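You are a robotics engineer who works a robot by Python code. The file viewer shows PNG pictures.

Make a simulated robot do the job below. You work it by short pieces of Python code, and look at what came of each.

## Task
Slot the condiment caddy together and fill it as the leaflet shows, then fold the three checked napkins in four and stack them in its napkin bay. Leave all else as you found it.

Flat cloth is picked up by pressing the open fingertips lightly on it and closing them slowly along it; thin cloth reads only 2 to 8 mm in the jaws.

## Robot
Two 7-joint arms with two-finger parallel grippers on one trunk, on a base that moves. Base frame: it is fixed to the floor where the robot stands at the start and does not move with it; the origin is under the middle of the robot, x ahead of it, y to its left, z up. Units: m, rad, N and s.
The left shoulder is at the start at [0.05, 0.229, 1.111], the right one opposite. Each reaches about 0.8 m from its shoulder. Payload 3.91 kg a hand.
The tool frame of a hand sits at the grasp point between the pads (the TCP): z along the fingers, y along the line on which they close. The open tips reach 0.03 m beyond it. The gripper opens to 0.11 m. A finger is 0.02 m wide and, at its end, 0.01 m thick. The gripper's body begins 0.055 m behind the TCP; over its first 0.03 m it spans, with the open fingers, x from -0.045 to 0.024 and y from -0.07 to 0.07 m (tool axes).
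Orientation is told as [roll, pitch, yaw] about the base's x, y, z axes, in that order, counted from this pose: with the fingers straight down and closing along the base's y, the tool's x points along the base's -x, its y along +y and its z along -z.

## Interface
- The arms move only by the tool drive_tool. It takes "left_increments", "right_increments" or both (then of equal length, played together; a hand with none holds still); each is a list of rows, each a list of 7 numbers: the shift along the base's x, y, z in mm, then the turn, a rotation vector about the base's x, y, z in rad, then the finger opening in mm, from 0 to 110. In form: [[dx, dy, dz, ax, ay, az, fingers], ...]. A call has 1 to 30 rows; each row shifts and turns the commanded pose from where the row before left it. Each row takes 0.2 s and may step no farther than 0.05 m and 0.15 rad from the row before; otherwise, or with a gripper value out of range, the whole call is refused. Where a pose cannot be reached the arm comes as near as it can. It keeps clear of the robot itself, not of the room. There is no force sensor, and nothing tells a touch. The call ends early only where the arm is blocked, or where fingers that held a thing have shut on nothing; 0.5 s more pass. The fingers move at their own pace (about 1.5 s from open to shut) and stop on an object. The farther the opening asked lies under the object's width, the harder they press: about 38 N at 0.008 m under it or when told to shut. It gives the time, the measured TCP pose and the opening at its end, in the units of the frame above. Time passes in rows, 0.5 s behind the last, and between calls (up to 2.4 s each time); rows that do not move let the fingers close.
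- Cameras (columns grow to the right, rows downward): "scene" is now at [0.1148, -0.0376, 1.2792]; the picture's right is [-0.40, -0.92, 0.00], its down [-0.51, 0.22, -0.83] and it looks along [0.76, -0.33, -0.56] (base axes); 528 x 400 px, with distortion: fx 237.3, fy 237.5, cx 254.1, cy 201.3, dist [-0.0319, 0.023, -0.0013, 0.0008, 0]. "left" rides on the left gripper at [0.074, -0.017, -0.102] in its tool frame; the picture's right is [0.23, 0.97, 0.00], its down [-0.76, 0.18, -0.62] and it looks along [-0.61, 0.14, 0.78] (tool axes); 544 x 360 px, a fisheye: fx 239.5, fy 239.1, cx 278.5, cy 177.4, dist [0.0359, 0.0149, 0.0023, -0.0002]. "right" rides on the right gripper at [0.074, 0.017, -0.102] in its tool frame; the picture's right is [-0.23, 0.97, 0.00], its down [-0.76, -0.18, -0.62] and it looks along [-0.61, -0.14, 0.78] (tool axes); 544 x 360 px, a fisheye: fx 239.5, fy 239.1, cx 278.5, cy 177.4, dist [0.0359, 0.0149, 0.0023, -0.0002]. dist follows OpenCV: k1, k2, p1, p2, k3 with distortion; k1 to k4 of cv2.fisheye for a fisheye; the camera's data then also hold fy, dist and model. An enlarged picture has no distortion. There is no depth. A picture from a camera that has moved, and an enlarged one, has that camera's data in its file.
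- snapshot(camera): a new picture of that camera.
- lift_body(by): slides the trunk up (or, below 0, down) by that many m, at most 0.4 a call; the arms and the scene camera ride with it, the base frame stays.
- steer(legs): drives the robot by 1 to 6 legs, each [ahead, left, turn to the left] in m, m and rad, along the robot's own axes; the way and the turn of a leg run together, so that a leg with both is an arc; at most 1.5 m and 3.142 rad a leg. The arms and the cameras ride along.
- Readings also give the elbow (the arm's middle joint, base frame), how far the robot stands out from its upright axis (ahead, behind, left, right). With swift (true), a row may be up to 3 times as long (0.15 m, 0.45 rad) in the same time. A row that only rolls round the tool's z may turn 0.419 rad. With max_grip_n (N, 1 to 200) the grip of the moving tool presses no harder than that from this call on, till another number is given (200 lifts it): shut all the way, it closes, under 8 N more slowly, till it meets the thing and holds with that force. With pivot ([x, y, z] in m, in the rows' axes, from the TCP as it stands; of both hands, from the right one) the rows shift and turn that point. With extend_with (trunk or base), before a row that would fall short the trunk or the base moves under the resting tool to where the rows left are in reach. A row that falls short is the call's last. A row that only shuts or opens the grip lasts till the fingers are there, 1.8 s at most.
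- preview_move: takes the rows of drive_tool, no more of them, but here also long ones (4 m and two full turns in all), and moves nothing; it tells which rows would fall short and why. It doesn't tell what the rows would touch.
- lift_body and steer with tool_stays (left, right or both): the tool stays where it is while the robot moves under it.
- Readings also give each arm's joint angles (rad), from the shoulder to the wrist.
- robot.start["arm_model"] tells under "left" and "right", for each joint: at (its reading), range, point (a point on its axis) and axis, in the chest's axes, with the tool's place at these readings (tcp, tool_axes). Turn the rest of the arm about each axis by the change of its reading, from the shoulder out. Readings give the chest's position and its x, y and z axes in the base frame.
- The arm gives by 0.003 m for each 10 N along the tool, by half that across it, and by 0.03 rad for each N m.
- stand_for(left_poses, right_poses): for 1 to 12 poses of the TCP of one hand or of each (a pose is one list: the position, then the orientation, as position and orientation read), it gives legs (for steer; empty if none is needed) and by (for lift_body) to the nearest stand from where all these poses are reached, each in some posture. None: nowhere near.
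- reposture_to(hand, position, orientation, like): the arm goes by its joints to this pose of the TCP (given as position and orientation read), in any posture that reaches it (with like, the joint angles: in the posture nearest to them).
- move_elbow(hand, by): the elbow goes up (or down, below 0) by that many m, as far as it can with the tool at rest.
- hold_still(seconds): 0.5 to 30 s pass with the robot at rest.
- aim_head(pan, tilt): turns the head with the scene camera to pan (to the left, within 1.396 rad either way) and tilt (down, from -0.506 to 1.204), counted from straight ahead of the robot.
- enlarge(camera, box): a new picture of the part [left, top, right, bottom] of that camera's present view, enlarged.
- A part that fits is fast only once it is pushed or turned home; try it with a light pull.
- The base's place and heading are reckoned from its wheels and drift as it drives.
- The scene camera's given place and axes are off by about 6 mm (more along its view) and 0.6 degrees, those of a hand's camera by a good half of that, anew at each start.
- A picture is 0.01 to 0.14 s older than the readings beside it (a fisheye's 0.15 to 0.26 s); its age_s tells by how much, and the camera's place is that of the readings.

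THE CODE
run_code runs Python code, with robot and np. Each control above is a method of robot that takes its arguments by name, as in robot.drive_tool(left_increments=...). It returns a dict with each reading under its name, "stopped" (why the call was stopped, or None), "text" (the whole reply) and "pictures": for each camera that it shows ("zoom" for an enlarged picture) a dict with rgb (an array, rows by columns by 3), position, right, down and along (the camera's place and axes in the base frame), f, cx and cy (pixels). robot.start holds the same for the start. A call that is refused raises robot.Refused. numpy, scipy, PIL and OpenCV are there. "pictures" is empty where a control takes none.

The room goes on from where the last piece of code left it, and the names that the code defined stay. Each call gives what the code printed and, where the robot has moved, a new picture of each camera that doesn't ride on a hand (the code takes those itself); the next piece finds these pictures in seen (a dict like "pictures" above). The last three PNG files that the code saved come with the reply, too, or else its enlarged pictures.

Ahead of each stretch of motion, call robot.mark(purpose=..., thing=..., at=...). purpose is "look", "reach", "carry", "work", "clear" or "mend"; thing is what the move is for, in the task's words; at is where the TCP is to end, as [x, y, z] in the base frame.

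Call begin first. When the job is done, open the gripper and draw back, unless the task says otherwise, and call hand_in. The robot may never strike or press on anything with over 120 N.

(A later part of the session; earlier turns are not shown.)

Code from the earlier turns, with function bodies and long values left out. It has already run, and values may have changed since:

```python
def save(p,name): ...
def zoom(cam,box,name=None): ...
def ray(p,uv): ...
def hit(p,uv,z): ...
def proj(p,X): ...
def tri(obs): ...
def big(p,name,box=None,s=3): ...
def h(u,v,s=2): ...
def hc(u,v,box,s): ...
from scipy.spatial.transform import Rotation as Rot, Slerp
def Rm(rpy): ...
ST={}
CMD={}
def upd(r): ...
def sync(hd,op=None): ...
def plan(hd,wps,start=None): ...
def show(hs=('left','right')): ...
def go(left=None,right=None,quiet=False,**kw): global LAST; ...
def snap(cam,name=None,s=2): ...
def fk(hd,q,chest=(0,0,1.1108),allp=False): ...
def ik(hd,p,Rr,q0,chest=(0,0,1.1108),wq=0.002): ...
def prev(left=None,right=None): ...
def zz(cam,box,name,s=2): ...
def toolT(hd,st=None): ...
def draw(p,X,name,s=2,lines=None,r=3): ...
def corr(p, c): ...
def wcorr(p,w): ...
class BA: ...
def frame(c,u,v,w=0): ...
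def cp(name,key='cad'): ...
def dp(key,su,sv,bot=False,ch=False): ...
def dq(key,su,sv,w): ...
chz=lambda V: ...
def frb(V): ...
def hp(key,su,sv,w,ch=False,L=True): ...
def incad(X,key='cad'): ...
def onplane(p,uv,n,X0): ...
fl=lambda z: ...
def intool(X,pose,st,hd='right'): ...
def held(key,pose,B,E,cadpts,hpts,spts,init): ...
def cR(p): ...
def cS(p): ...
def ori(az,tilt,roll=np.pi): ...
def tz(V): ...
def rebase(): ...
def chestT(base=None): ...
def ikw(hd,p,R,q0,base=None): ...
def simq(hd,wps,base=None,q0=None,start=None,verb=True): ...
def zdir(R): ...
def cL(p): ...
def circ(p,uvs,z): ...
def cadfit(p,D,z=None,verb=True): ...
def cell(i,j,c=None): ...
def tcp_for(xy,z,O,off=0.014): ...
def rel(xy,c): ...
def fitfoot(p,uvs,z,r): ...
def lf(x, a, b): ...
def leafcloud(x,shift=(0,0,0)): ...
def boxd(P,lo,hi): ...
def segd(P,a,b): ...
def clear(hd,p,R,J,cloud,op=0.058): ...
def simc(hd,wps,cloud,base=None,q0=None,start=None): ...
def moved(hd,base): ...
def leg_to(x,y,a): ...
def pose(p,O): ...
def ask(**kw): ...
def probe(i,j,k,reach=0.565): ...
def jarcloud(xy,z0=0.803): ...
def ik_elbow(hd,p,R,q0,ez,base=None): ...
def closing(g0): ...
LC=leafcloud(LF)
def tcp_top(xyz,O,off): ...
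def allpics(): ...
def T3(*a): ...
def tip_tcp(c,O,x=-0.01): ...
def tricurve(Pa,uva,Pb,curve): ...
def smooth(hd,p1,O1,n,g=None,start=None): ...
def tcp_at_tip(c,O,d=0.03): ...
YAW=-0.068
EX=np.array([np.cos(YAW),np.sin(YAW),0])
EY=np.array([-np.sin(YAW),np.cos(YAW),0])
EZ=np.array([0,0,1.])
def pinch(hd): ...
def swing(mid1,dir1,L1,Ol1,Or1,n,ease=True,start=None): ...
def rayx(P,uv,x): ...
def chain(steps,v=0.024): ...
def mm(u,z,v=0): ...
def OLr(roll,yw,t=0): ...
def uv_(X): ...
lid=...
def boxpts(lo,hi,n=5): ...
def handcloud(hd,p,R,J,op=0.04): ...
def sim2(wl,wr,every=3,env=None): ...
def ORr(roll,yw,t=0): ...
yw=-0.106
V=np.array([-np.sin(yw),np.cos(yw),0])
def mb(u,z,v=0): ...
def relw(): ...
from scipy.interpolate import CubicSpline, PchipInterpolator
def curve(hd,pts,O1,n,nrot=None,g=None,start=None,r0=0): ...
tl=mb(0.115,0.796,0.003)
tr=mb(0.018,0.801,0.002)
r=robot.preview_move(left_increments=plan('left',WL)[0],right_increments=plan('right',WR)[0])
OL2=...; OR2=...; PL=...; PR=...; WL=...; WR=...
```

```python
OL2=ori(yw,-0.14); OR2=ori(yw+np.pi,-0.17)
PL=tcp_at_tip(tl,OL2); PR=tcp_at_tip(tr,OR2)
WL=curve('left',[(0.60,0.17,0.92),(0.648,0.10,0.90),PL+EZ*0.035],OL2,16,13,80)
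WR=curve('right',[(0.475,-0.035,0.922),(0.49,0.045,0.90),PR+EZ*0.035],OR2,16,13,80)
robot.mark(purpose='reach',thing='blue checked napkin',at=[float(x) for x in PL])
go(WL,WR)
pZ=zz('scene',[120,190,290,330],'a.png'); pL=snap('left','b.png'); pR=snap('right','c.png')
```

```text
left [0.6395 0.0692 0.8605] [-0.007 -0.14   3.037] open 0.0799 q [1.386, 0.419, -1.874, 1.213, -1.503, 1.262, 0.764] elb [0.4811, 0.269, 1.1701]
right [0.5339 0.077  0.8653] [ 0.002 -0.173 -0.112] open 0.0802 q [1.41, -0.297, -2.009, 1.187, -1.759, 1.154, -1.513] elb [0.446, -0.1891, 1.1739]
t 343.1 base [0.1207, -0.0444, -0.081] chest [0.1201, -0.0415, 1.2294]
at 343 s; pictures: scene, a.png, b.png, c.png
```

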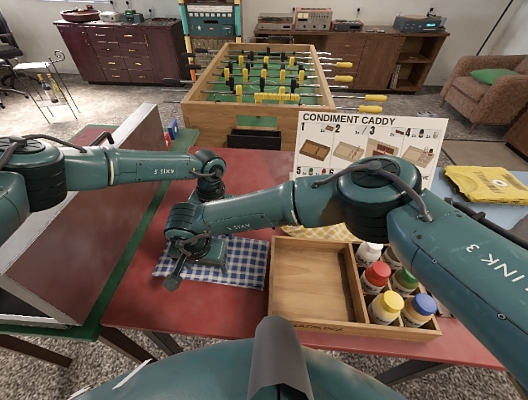

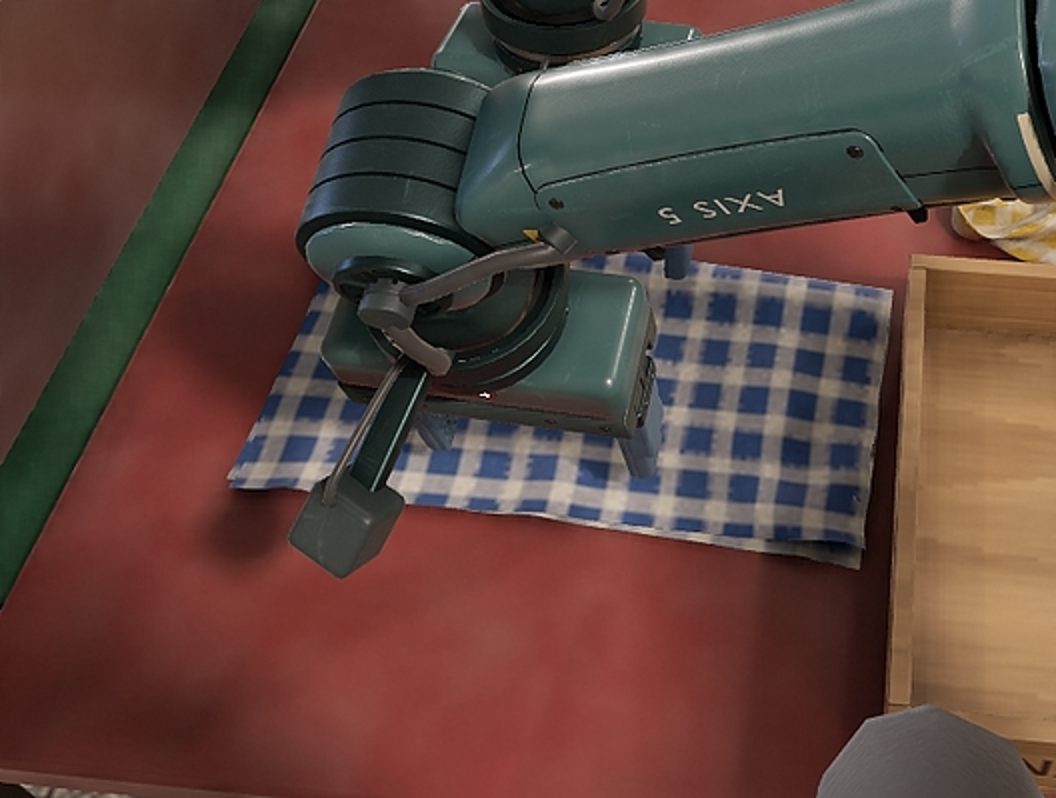

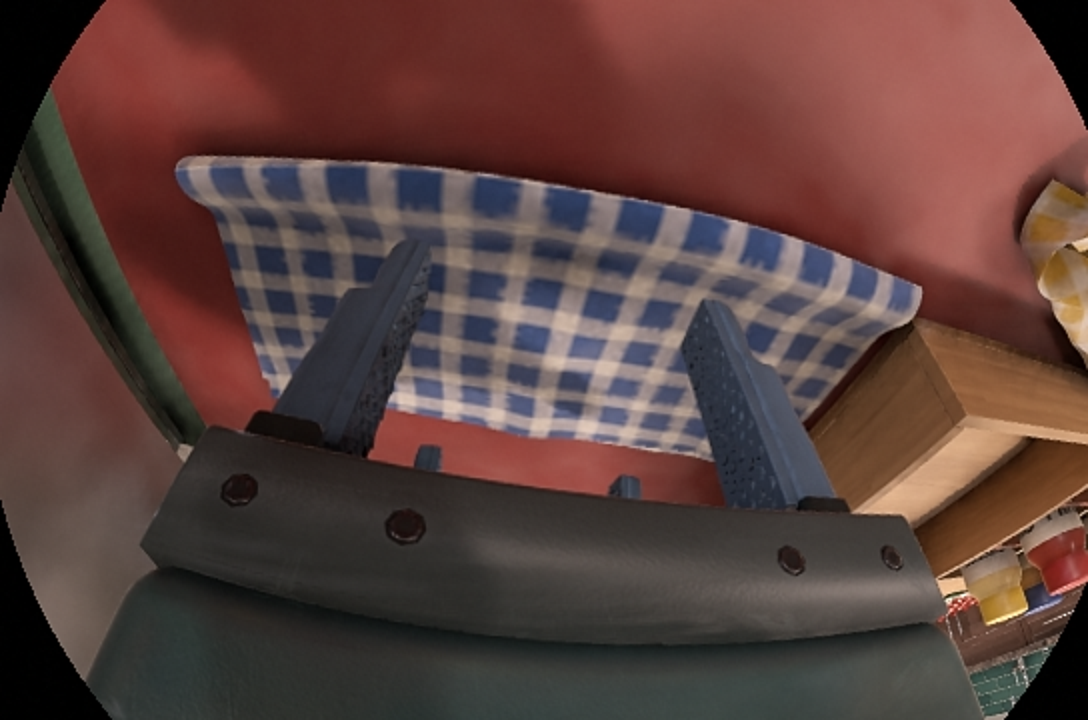

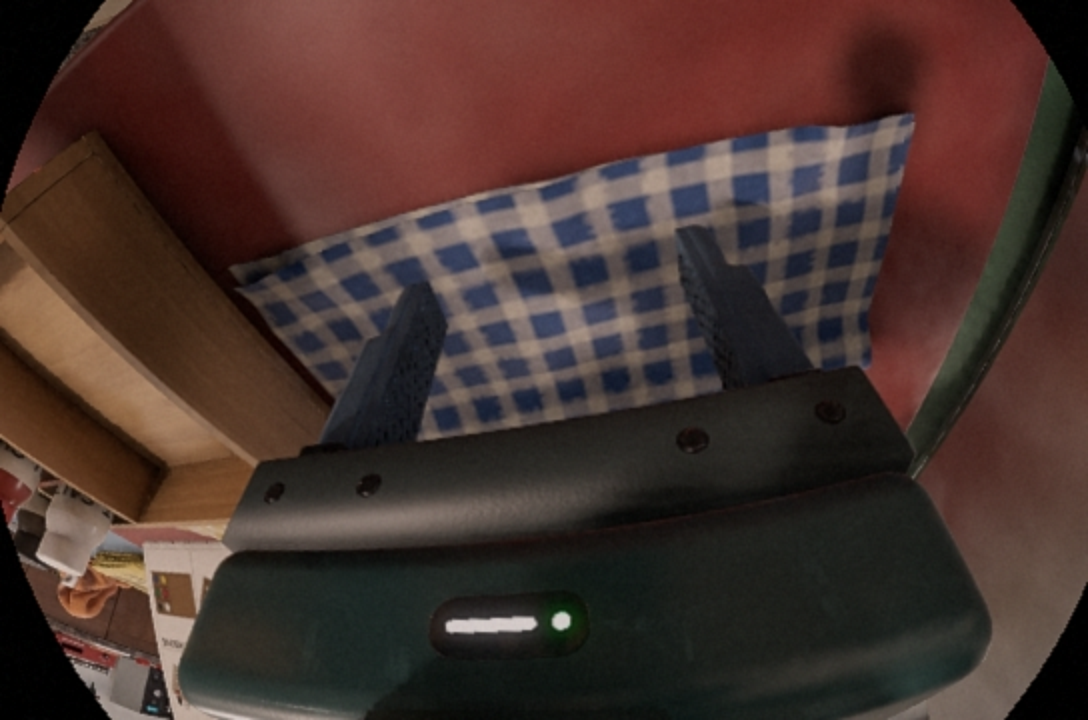

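```python
sim2([dict(p=PL,n=3)],[dict(p=PR,n=3)],1)
q,e,J=ikw('left',PL,OL2,np.array(ST['left_joint angles'])); print(J[3], np.linalg.norm(lid-J[3],axis=1).min())
print('L',uv_(hit(cL(pL),h(177,172),0.810)),uv_(hit(cL(pL),h(921,295),0.810)),uv_(hit(cL(pL),h(560,190),0.806)))
print('R',uv_(hit(cR(pR),h(229,267),0.803)),uv_(hit(cR(pR),h(914,115),0.805)),uv_(hit(cR(pR),h(580,172),0.805)))
```

```text
1 L [0.639 0.069 0.849] [ 1.4  0.4 -1.9  1.2 -1.5  1.2  0.8] R [0.533 0.079 0.854] [ 1.4 -0.3 -2.   1.2 -1.8  1.1 -1.5] err 0.0 hh 0.014 fore Lenv 0.055 upper Renv 0.100 fing
2 L [0.639 0.069 0.837] [ 1.3  0.4 -1.9  1.2 -1.5  1.2  0.7] R [0.533 0.079 0.842] [ 1.4 -0.3 -2.   1.1 -1.8  1.1 -1.5] err 0.0 hh 0.014 fore Lenv 0.050 upper Renv 0.096 body
3 L [0.639 0.069 0.826] [ 1.3  0.4 -1.9  1.1 -1.5  1.2  0.7] R [0.533 0.079 0.831] [ 1.3 -0.3 -2.1  1.1 -1.8  1.1 -1.5] err 0.0 hh 0.015 fore Lenv 0.046 upper Renv 0.092 body
[0.479  0.2584 1.1498] 0.11049832103872871
L [[0.1276 0.1457]] [[ 0.1407 -0.132 ]] [[0.1384 0.0119]]
R [[-0.0063 -0.1383]] [[-0.0082  0.1416]] [[-0.0034  0.0154]]
at 343 s; pictures: none, as the robot has not moved
```

```python
tl=mb(0.115,0.796,0.005); PL=tcp_at_tip(tl,OL2)
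robot.mark(purpose='reach',thing='blue checked napkin',at=[float(x) for x in PL])
go([dict(p=PL+EZ*0.016,n=1),dict(p=PL+EZ*0.005,n=1),dict(p=PL,n=1),dict(n=1)]+closing(80),[dict(p=PR+EZ*0.016,n=1),dict(p=PR+EZ*0.005,n=1),dict(p=PR,n=1),dict(n=1)]+closing(80))
pZ=zz('scene',[120,190,290,330],'a.png'); pL=snap('left','b.png'); pR=snap('right','c.png')
```

```text
left [0.6399 0.0701 0.8279] [-0.002 -0.14   3.037] open 0.0047 q [1.319, 0.386, -1.881, 1.127, -1.517, 1.213, 0.723] elb [0.4789, 0.259, 1.1501]
right [0.5343 0.0772 0.8335] [ 0.007 -0.167 -0.106] open 0.0089 q [1.3, -0.3, -1.995, 1.107, -1.843, 1.143, -1.559] elb [0.4381, -0.1869, 1.1439]
t 353.6 base [0.1207, -0.0444, -0.081] chest [0.1192, -0.0419, 1.229]
at 354 s; pictures: scene, a.png, b.png, c.png
```

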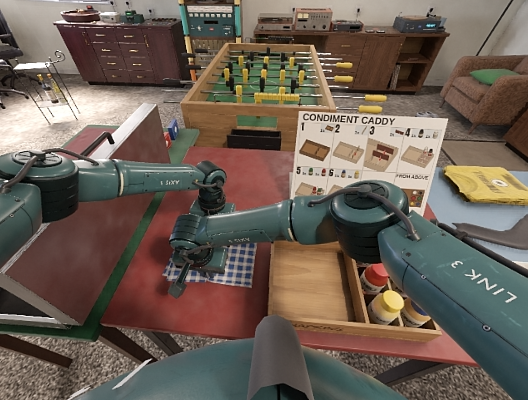

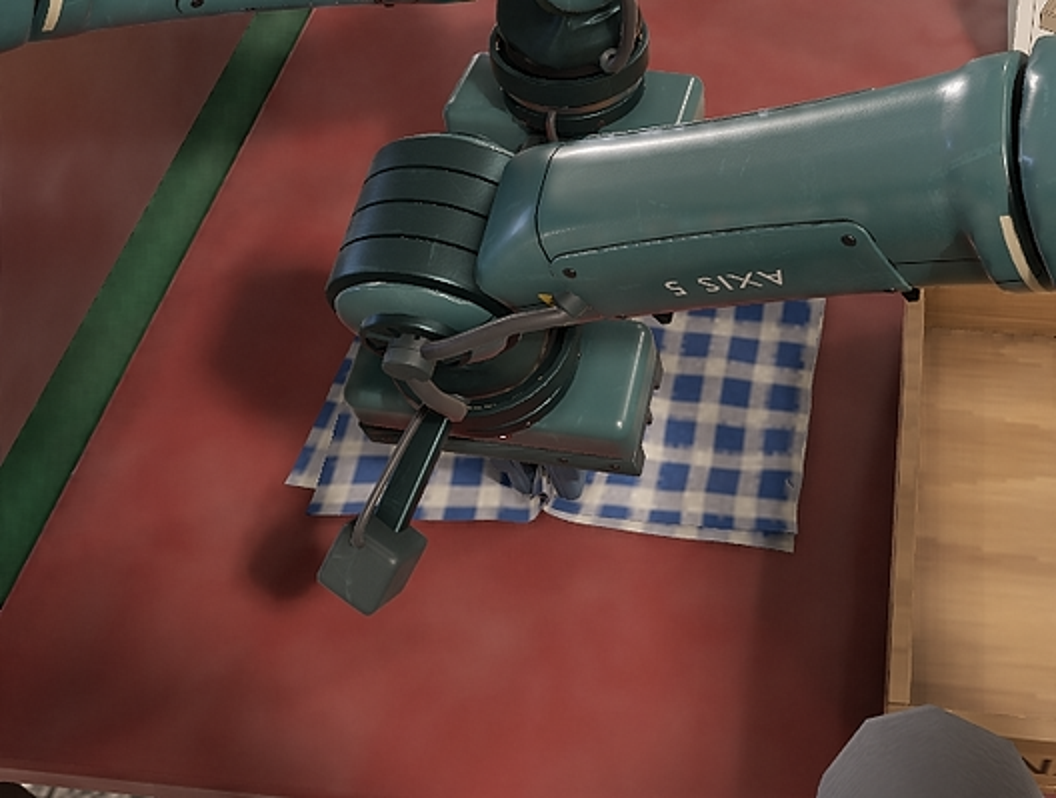

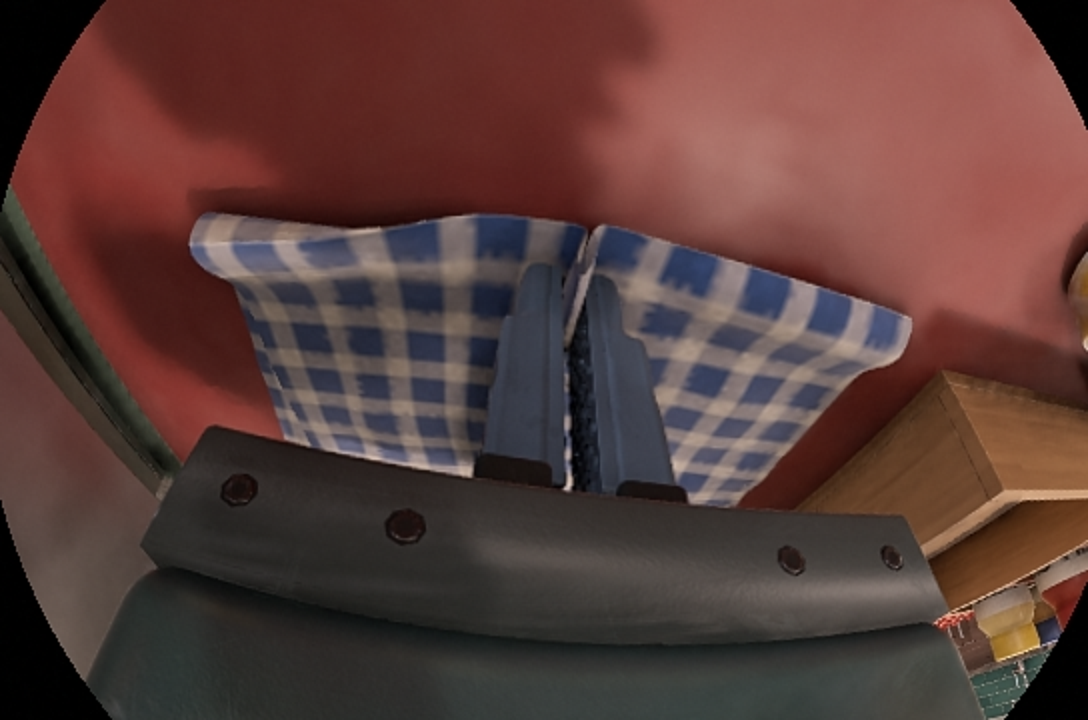

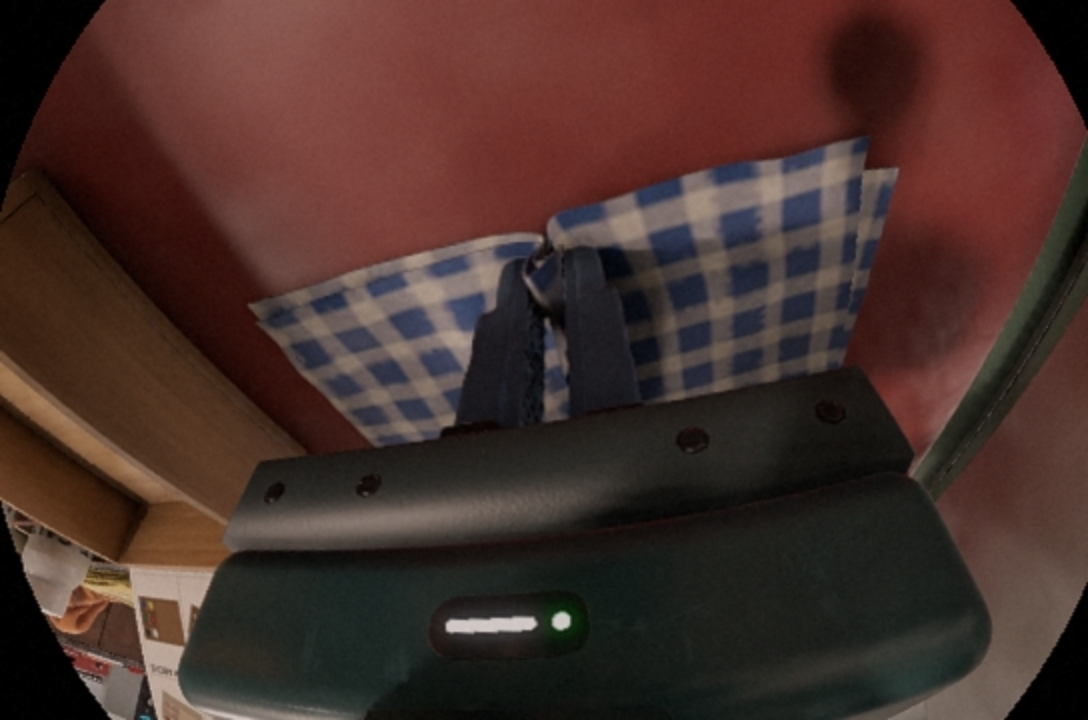

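```python
p1=zz('right',[225,85,325,185],'a.png'); p2=zz('left',[235,90,335,190],'b.png'); p3=zz('scene',[185,250,235,290],'c.png'); show()
```

```text
left [0.6399 0.0701 0.8279] [-0.002 -0.14   3.037] open 0.0047 q [1.319, 0.386, -1.881, 1.127, -1.517, 1.213, 0.723] elb [0.4789, 0.259, 1.1501]
right [0.5343 0.0772 0.8335] [ 0.007 -0.167 -0.106] open 0.0089 q [1.3, -0.3, -1.995, 1.107, -1.843, 1.143, -1.559] elb [0.4381, -0.1869, 1.1439]
t 353.6 base [0.1207, -0.0444, -0.081] chest [0.1192, -0.0419, 1.229]
at 354 s; pictures: a.png, b.png, c.png
```

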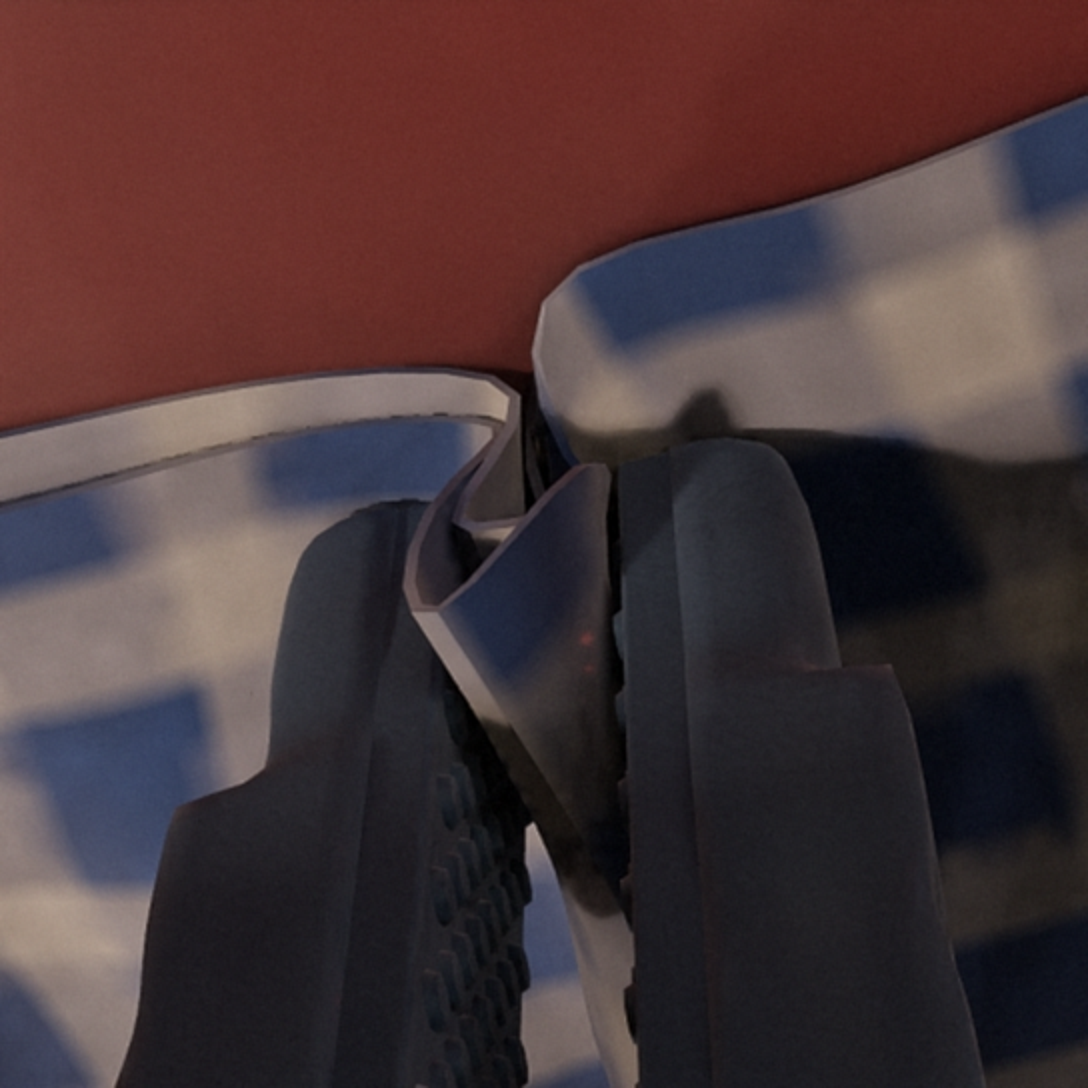

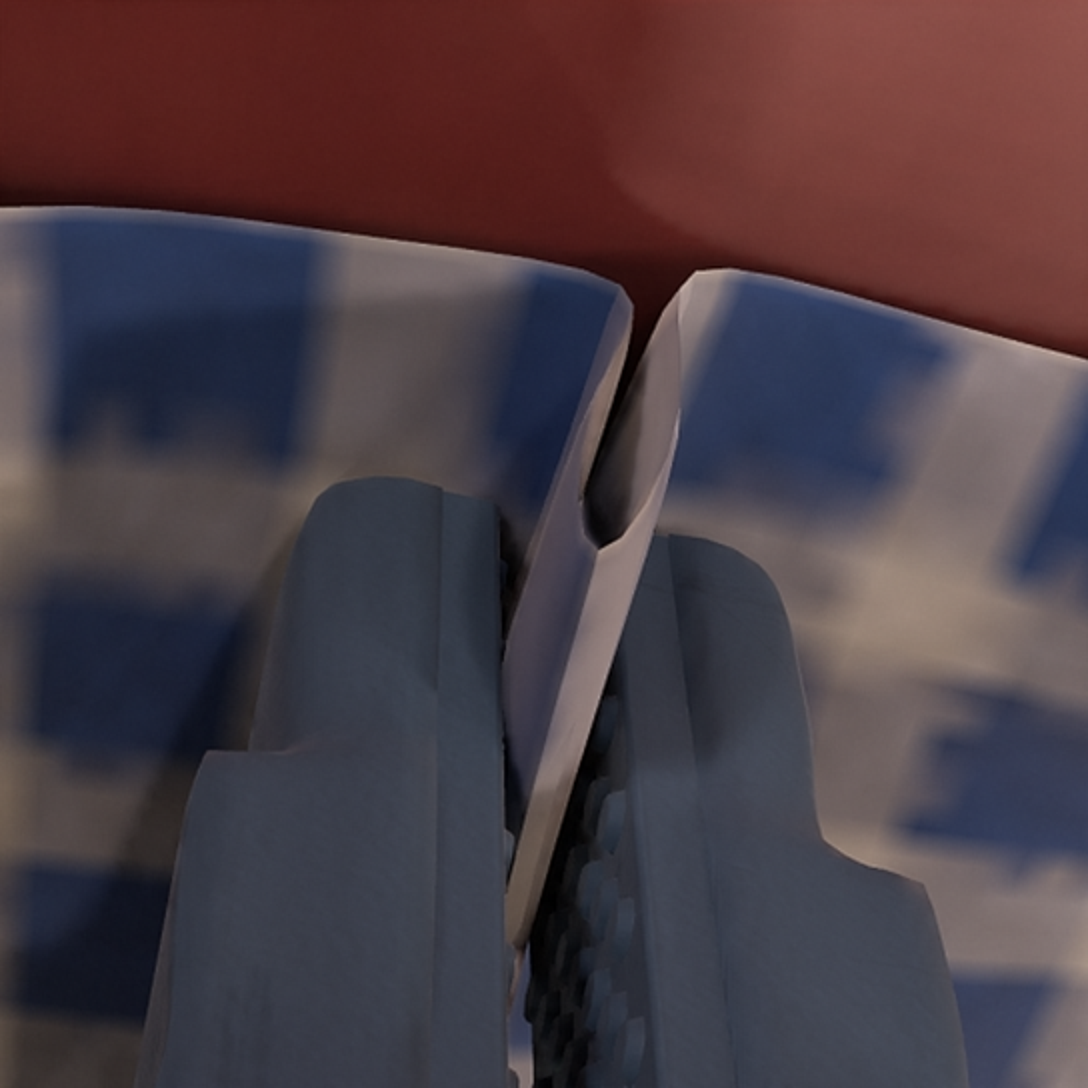

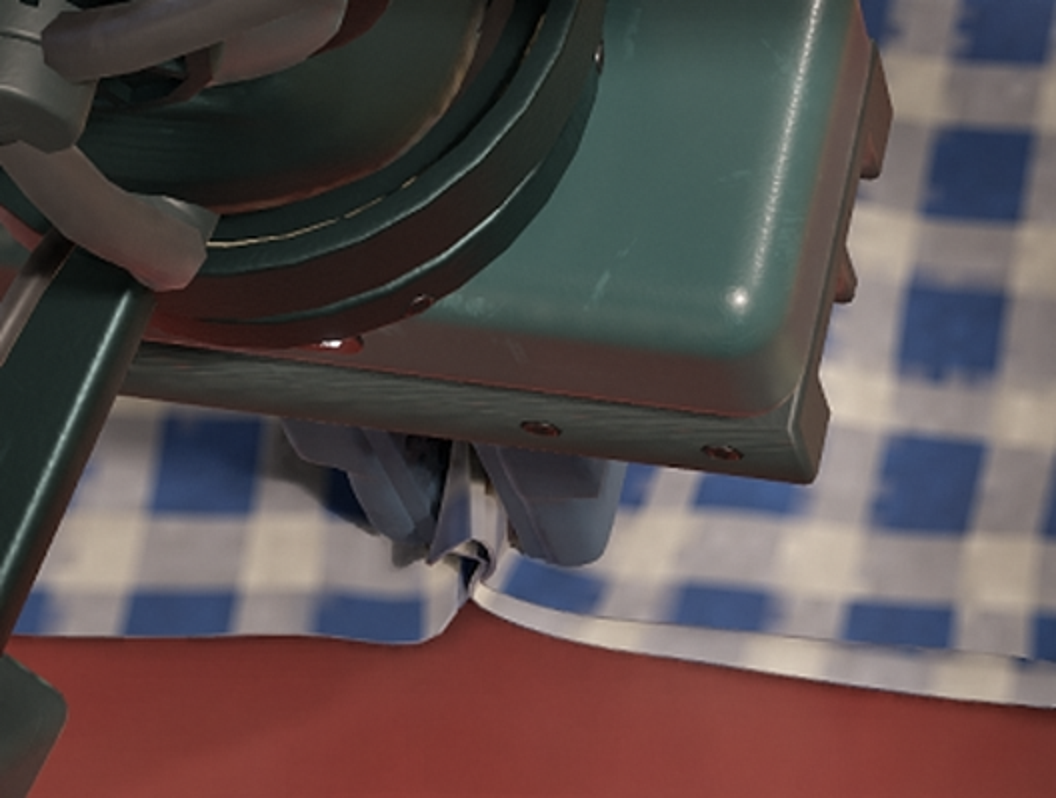

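```python
DP={'left':0.026,'right':0.026}
robot.mark(purpose='work',thing='blue checked napkin',at=[0.64,0.06,0.965])
def lw(): return [dict(d=EZ*0.005,n=1),dict(d=EZ*0.005,n=1),dict(d=EZ*0.010,n=1),dict(d=EZ*0.016,n=1),dict(d=EZ*0.10-V*0.01,n=5),dict(d=EZ*0.008-V*0.003,n=1)]
go(lw(),lw())
pZ=zz('scene',[120,190,290,330],'a.png'); pL=snap('left','b.png'); pR=snap('right','c.png')
```

```text
left [0.6381 0.0581 0.9701] [-0.004 -0.143  3.039] open 0.0046 q [1.585, 0.471, -1.82, 1.363, -1.4, 1.433, 0.84] elb [0.4821, 0.283, 1.2271]
right [0.5329 0.0633 0.9742] [ 0.007 -0.166 -0.108] open 0.0032 q [1.583, -0.175, -1.798, 1.403, -1.689, 1.347, -1.504] elb [0.459, -0.225, 1.2269]
t 356.1 base [0.1207, -0.0444, -0.081] chest [0.12, -0.0417, 1.2276]
at 357 s; pictures: scene, a.png, b.png, c.png
```

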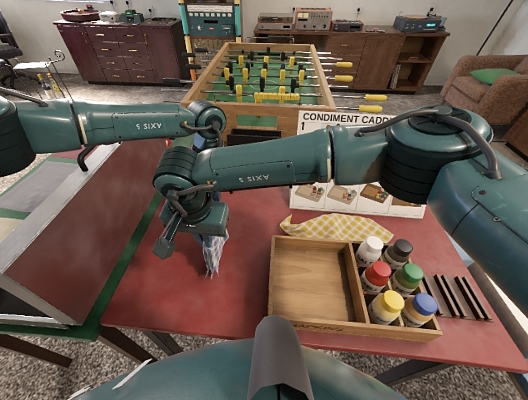

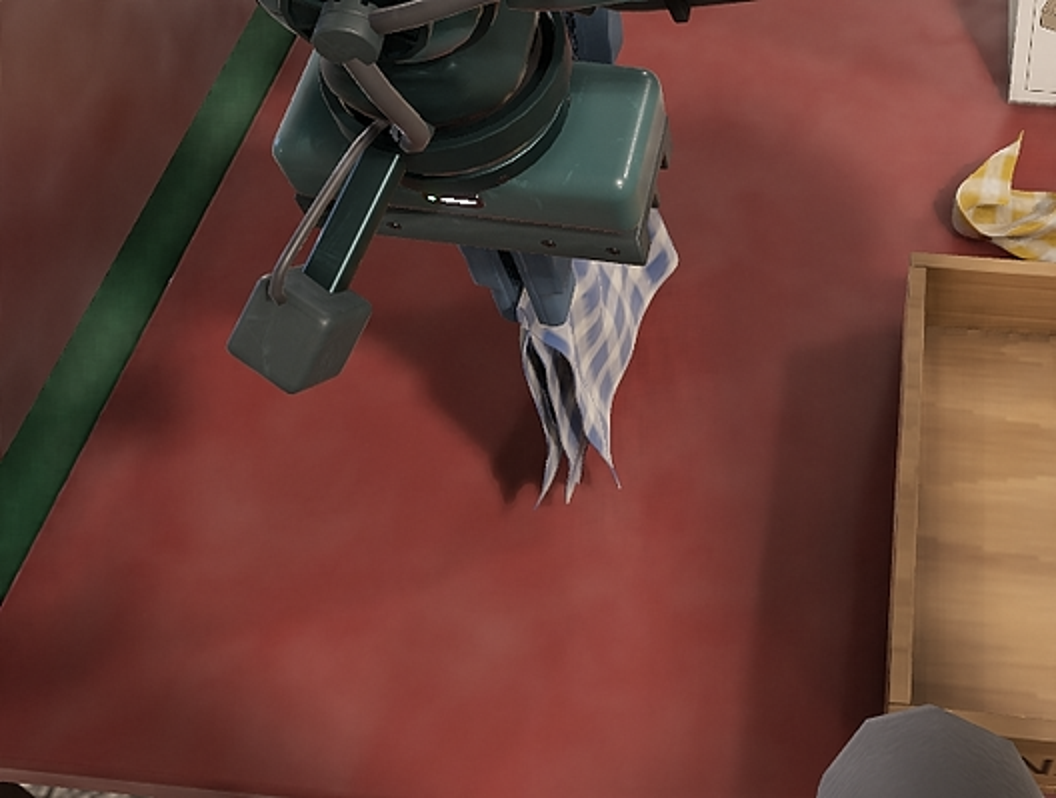

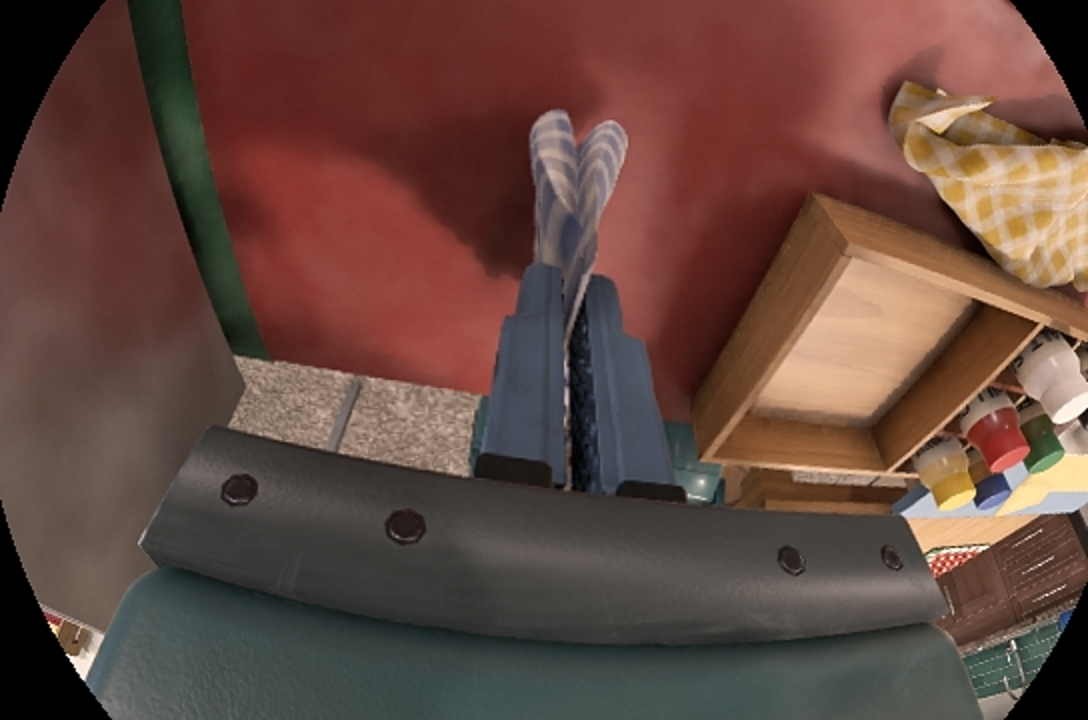

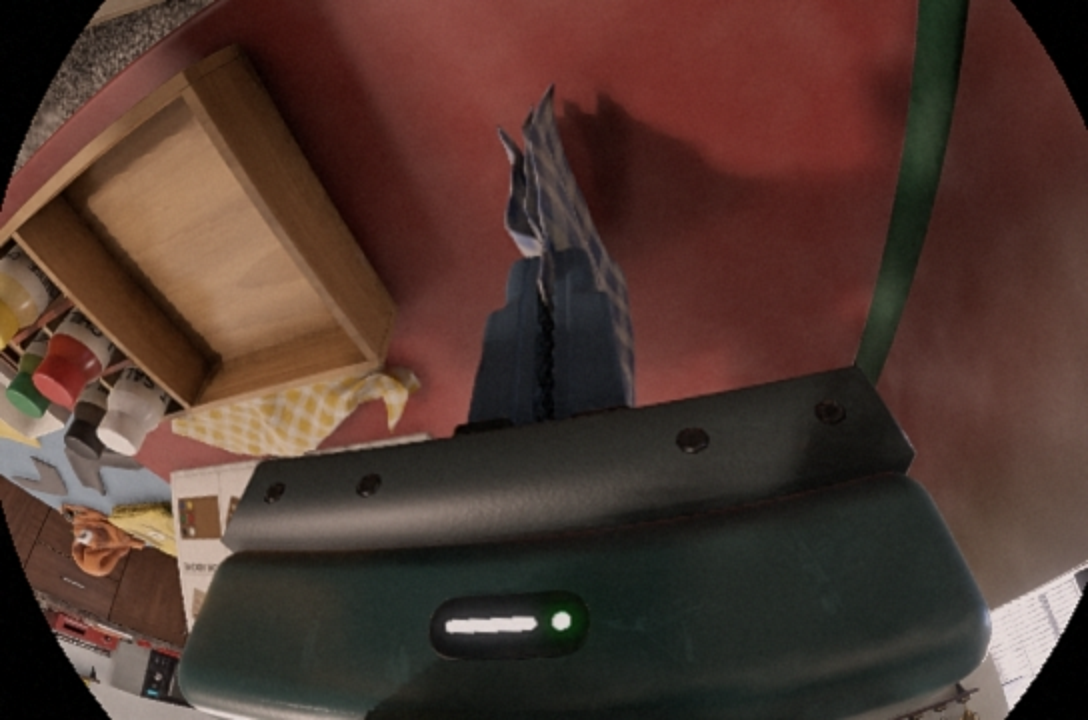

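```python
p1=zz('left',[440,250,510,310],'a.png'); 
print(hit(cL(pL),h(950,560),0.78))
```

```text
[-0.104  -0.9352  0.78  ]
at 357 s; pictures: a.png
```

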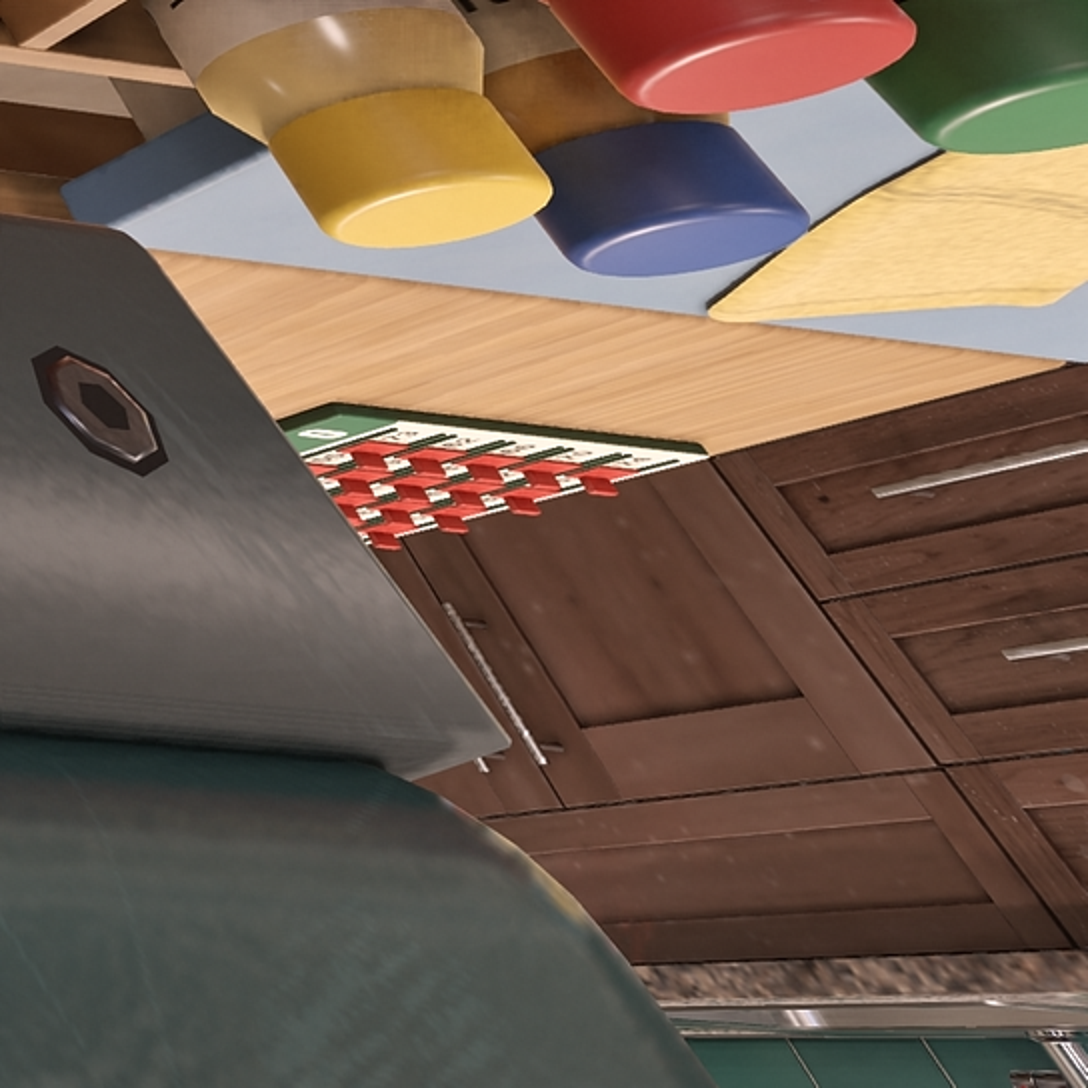

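```python
Bc=np.array([0.510,-0.187,0.]); 
def bay(u,v,z): return Bc+EX*u+EY*v+EZ*z
def buv(X): X=np.atleast_2d(X)-Bc; return np.c_[X@EX,X@EY].round(4)
print('L',buv(hit(cL(pL),h(848,257),0.852)),buv(hit(cL(pL),h(715,456),0.852)),buv(hit(cL(pL),h(1037,322),0.852)))
print('R',buv(hit(cR(pR),h(183,95),0.852)),buv(hit(cR(pR),h(370,362),0.852)),buv(hit(cR(pR),h(190,405),0.852)),buv(hit(cR(pR),h(17,233),0.852)))
a,b=pinch('left'),pinch('right'); Ld=np.linalg.norm((a-b)[:2]); dz=(a-b)[2]; print(buv(a),buv(b),a[2],b[2],Ld)
def Ob(rl): Rx=Rot.from_rotvec(-rl*EX); return Rx*ori(YAW,-0.14),Rx*ori(YAW+np.pi,-0.17)
dd=EX*Ld+EZ*dz; Lf=np.linalg.norm(dd)
st=[(bay(0.012,0.16,0.945),dd,Lf,*Ob(0.0),0.024),(bay(0.004,0.075,0.925),dd,Lf,*Ob(0.12),0.022),(bay(0.002,0.025,0.885),dd,Lf,*Ob(0.22),0.018),(bay(0.002,-0.002,0.853),dd,Lf,*Ob(0.28),0.016),(bay(0.002,-0.037,0.829),dd,Lf,*Ob(0.3),0.014)]
WL,WR=chain(st); sim2(WL,WR,3)
```

```text
L [[0.1004 0.1033]] [[-0.0927  0.0978]] [[ 0.1014 -0.0881]]
R [[-0.0898  0.0978]] [[0.1119 0.0949]] [[ 0.1098 -0.1064]] [[-0.0903 -0.1026]]
[[0.1075 0.2529]] [[0.0092 0.2536]] 0.9439608639848506 0.9489423390676383 0.09828069974532647
3 L [0.607 0.004 0.969] [ 1.6  0.4 -1.8  1.4 -1.4  1.4  1. ] R [0.5   0.012 0.974] [ 1.6 -0.  -1.8  1.7 -1.7  1.3 -1.4] err 0.0 hh 0.020 fore Lenv 0.111 fing Renv 0.115 fing
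6 L [ 0.582 -0.052  0.963] [ 1.6  0.3 -1.8  1.4 -1.4  1.4  1.1] R [ 0.476 -0.045  0.968] [ 1.6  0.1 -1.9  1.9 -1.8  1.3 -1.3] err 0.0 hh 0.024 box Lenv 0.082 fing Renv 0.086 fing
9 L [ 0.572 -0.113  0.948] [ 1.5  0.1 -1.8  1.3 -1.4  1.3  1.2] R [ 0.466 -0.106  0.953] [ 1.7  0.3 -2.   2.  -1.8  1.4 -1.4] err 0.0 hh 0.024 box Lenv 0.063 fing Renv 0.068 fing
12 L [ 0.568 -0.148  0.918] [ 1.4  0.1 -1.8  1.2 -1.4  1.2  1.1] R [ 0.462 -0.141  0.923] [ 1.6  0.3 -2.   2.1 -1.9  1.4 -1.4] err 0.0 hh 0.024 box Lenv 0.032 fing Renv 0.037 fing
15 L [ 0.566 -0.177  0.886] [ 1.3 -0.  -1.8  1.1 -1.4  1.1  1.1] R [ 0.46  -0.17   0.891] [ 1.6  0.3 -2.1  2.  -2.   1.4 -1.4] err 0.0 hh 0.024 box Lenv 0.001 fing Renv 0.006 fing
18 L [ 0.564 -0.203  0.863] [ 1.3 -0.1 -1.8  1.  -1.4  1.1  1. ] R [ 0.458 -0.196  0.868] [ 1.6  0.4 -2.2  2.  -2.   1.3 -1.4] err 0.0 hh 0.024 box Lenv 0.000 fing Renv 0.000 fing
20 L [ 0.563 -0.22   0.851] [ 1.2 -0.2 -1.8  0.9 -1.4  1.1  1. ] R [ 0.457 -0.213  0.856] [ 1.5  0.4 -2.2  2.  -2.1  1.3 -1.4] err 0.0 hh 0.024 box Lenv 0.000 fing Renv 0.000 fing
at 357 s; pictures: none, as the robot has not moved
```

```python
pts=[]
for z in (0.81,0.83,0.852):
    for s in np.linspace(-1,1,25):
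        pts+= [bay(0.007+0.0995*s,0.0965,z),bay(0.007+0.0995*s,-0.0965,z),bay(0.007+0.0995,0.0965*s,z),bay(0.007-0.0995,0.0965*s,z),bay(0.007+0.11*s,0.108,z),bay(0.007+0.11,0.108*s,z),bay(0.007-0.11,0.108*s,z)]
for uu in np.linspace(-0.09,0.10,20):
    for vv in np.linspace(-0.113,-0.24,8):
        for z in (0.88,0.906): pts.append(bay(uu,vv,z))
clw=np.array(pts)
st=[(bay(0.016,0.16,0.945),dd,Lf,*Ob(0.0),0.024),(bay(0.009,0.075,0.925),dd,Lf,*Ob(0.12),0.022),(bay(0.008,0.025,0.885),dd,Lf,*Ob(0.22),0.018),(bay(0.008,-0.002,0.853),dd,Lf,*Ob(0.28),0.016),(bay(0.008,-0.037,0.829),dd,Lf,*Ob(0.3),0.014)]
WL,WR=chain(st); sim2(WL,WR,3,np.r_[clw,lid,LC])
print(robot.preview_move(left_increments=plan('left',WL)[0],right_increments=plan('right',WR)[0])['text'])
```

```text
3 L [0.609 0.004 0.969] [ 1.6  0.4 -1.8  1.4 -1.4  1.4  1. ] R [0.503 0.011 0.974] [ 1.6 -0.  -1.8  1.7 -1.7  1.3 -1.4] err 0.0 hh 0.020 fore Lenv 0.112 fing Renv 0.116 fing
6 L [ 0.586 -0.052  0.963] [ 1.6  0.3 -1.8  1.4 -1.4  1.4  1.1] R [ 0.48  -0.045  0.968] [ 1.6  0.1 -1.9  1.9 -1.8  1.3 -1.4] err 0.0 hh 0.024 box Lenv 0.082 fing Renv 0.086 fing
9 L [ 0.577 -0.113  0.948] [ 1.5  0.1 -1.8  1.3 -1.4  1.3  1.1] R [ 0.471 -0.106  0.953] [ 1.7  0.3 -2.   2.  -1.8  1.4 -1.4] err 0.0 hh 0.024 box Lenv 0.063 fing Renv 0.068 fing
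12 L [ 0.574 -0.149  0.918] [ 1.4  0.1 -1.8  1.2 -1.4  1.2  1.1] R [ 0.468 -0.142  0.923] [ 1.6  0.3 -2.   2.  -1.9  1.4 -1.4] err 0.0 hh 0.024 box Lenv 0.050 fing Renv 0.055 fing
15 L [ 0.572 -0.178  0.886] [ 1.3 -0.  -1.8  1.1 -1.4  1.1  1. ] R [ 0.465 -0.17   0.891] [ 1.6  0.3 -2.1  2.  -1.9  1.4 -1.4] err 0.0 hh 0.024 box Lenv 0.039 fing Renv 0.041 fing
18 L [ 0.57  -0.203  0.863] [ 1.3 -0.1 -1.8  0.9 -1.4  1.1  1. ] R [ 0.464 -0.196  0.868] [ 1.6  0.4 -2.2  2.  -2.   1.3 -1.4] err 0.0 hh 0.024 box Lenv 0.035 fing Renv 0.037 fing
20 L [ 0.569 -0.22   0.851] [ 1.2 -0.2 -1.8  0.8 -1.4  1.1  0.9] R [ 0.463 -0.213  0.856] [ 1.5  0.4 -2.2  2.  -2.1  1.3 -1.4] err 0.0 hh 0.024 box Lenv 0.029 body Renv 0.033 body
every row is in reach
at 357 s; pictures: scene
```

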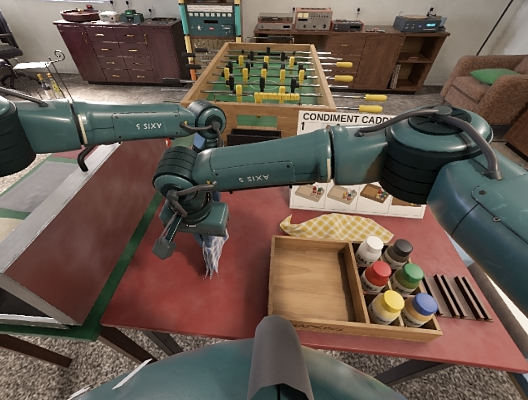

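```python
robot.mark(purpose='carry',thing='blue checked napkin',at=[0.569,-0.22,0.851])
go(WL,WR)
pZ=zz('scene',[245,210,385,340],'a.png'); pL=snap('left','b.png'); pR=snap('right','c.png')
```

```text
left [ 0.5689 -0.2194  0.8508] [ 0.304 -0.134  3.033] open 0.0046 q [1.234, -0.18, -1.761, 0.831, -1.436, 1.077, 0.941] elb [0.465, 0.0861, 1.126]
right [ 0.463  -0.215   0.8556] [-0.295 -0.164 -0.016] open 0.0032 q [1.527, 0.419, -2.222, 2.009, -2.073, 1.307, -1.41] elb [0.4308, -0.408, 1.2039]
t 362.4 base [0.1207, -0.0444, -0.081] chest [0.1201, -0.0415, 1.2287]
at 362 s; pictures: scene, a.png, b.png, c.png
```

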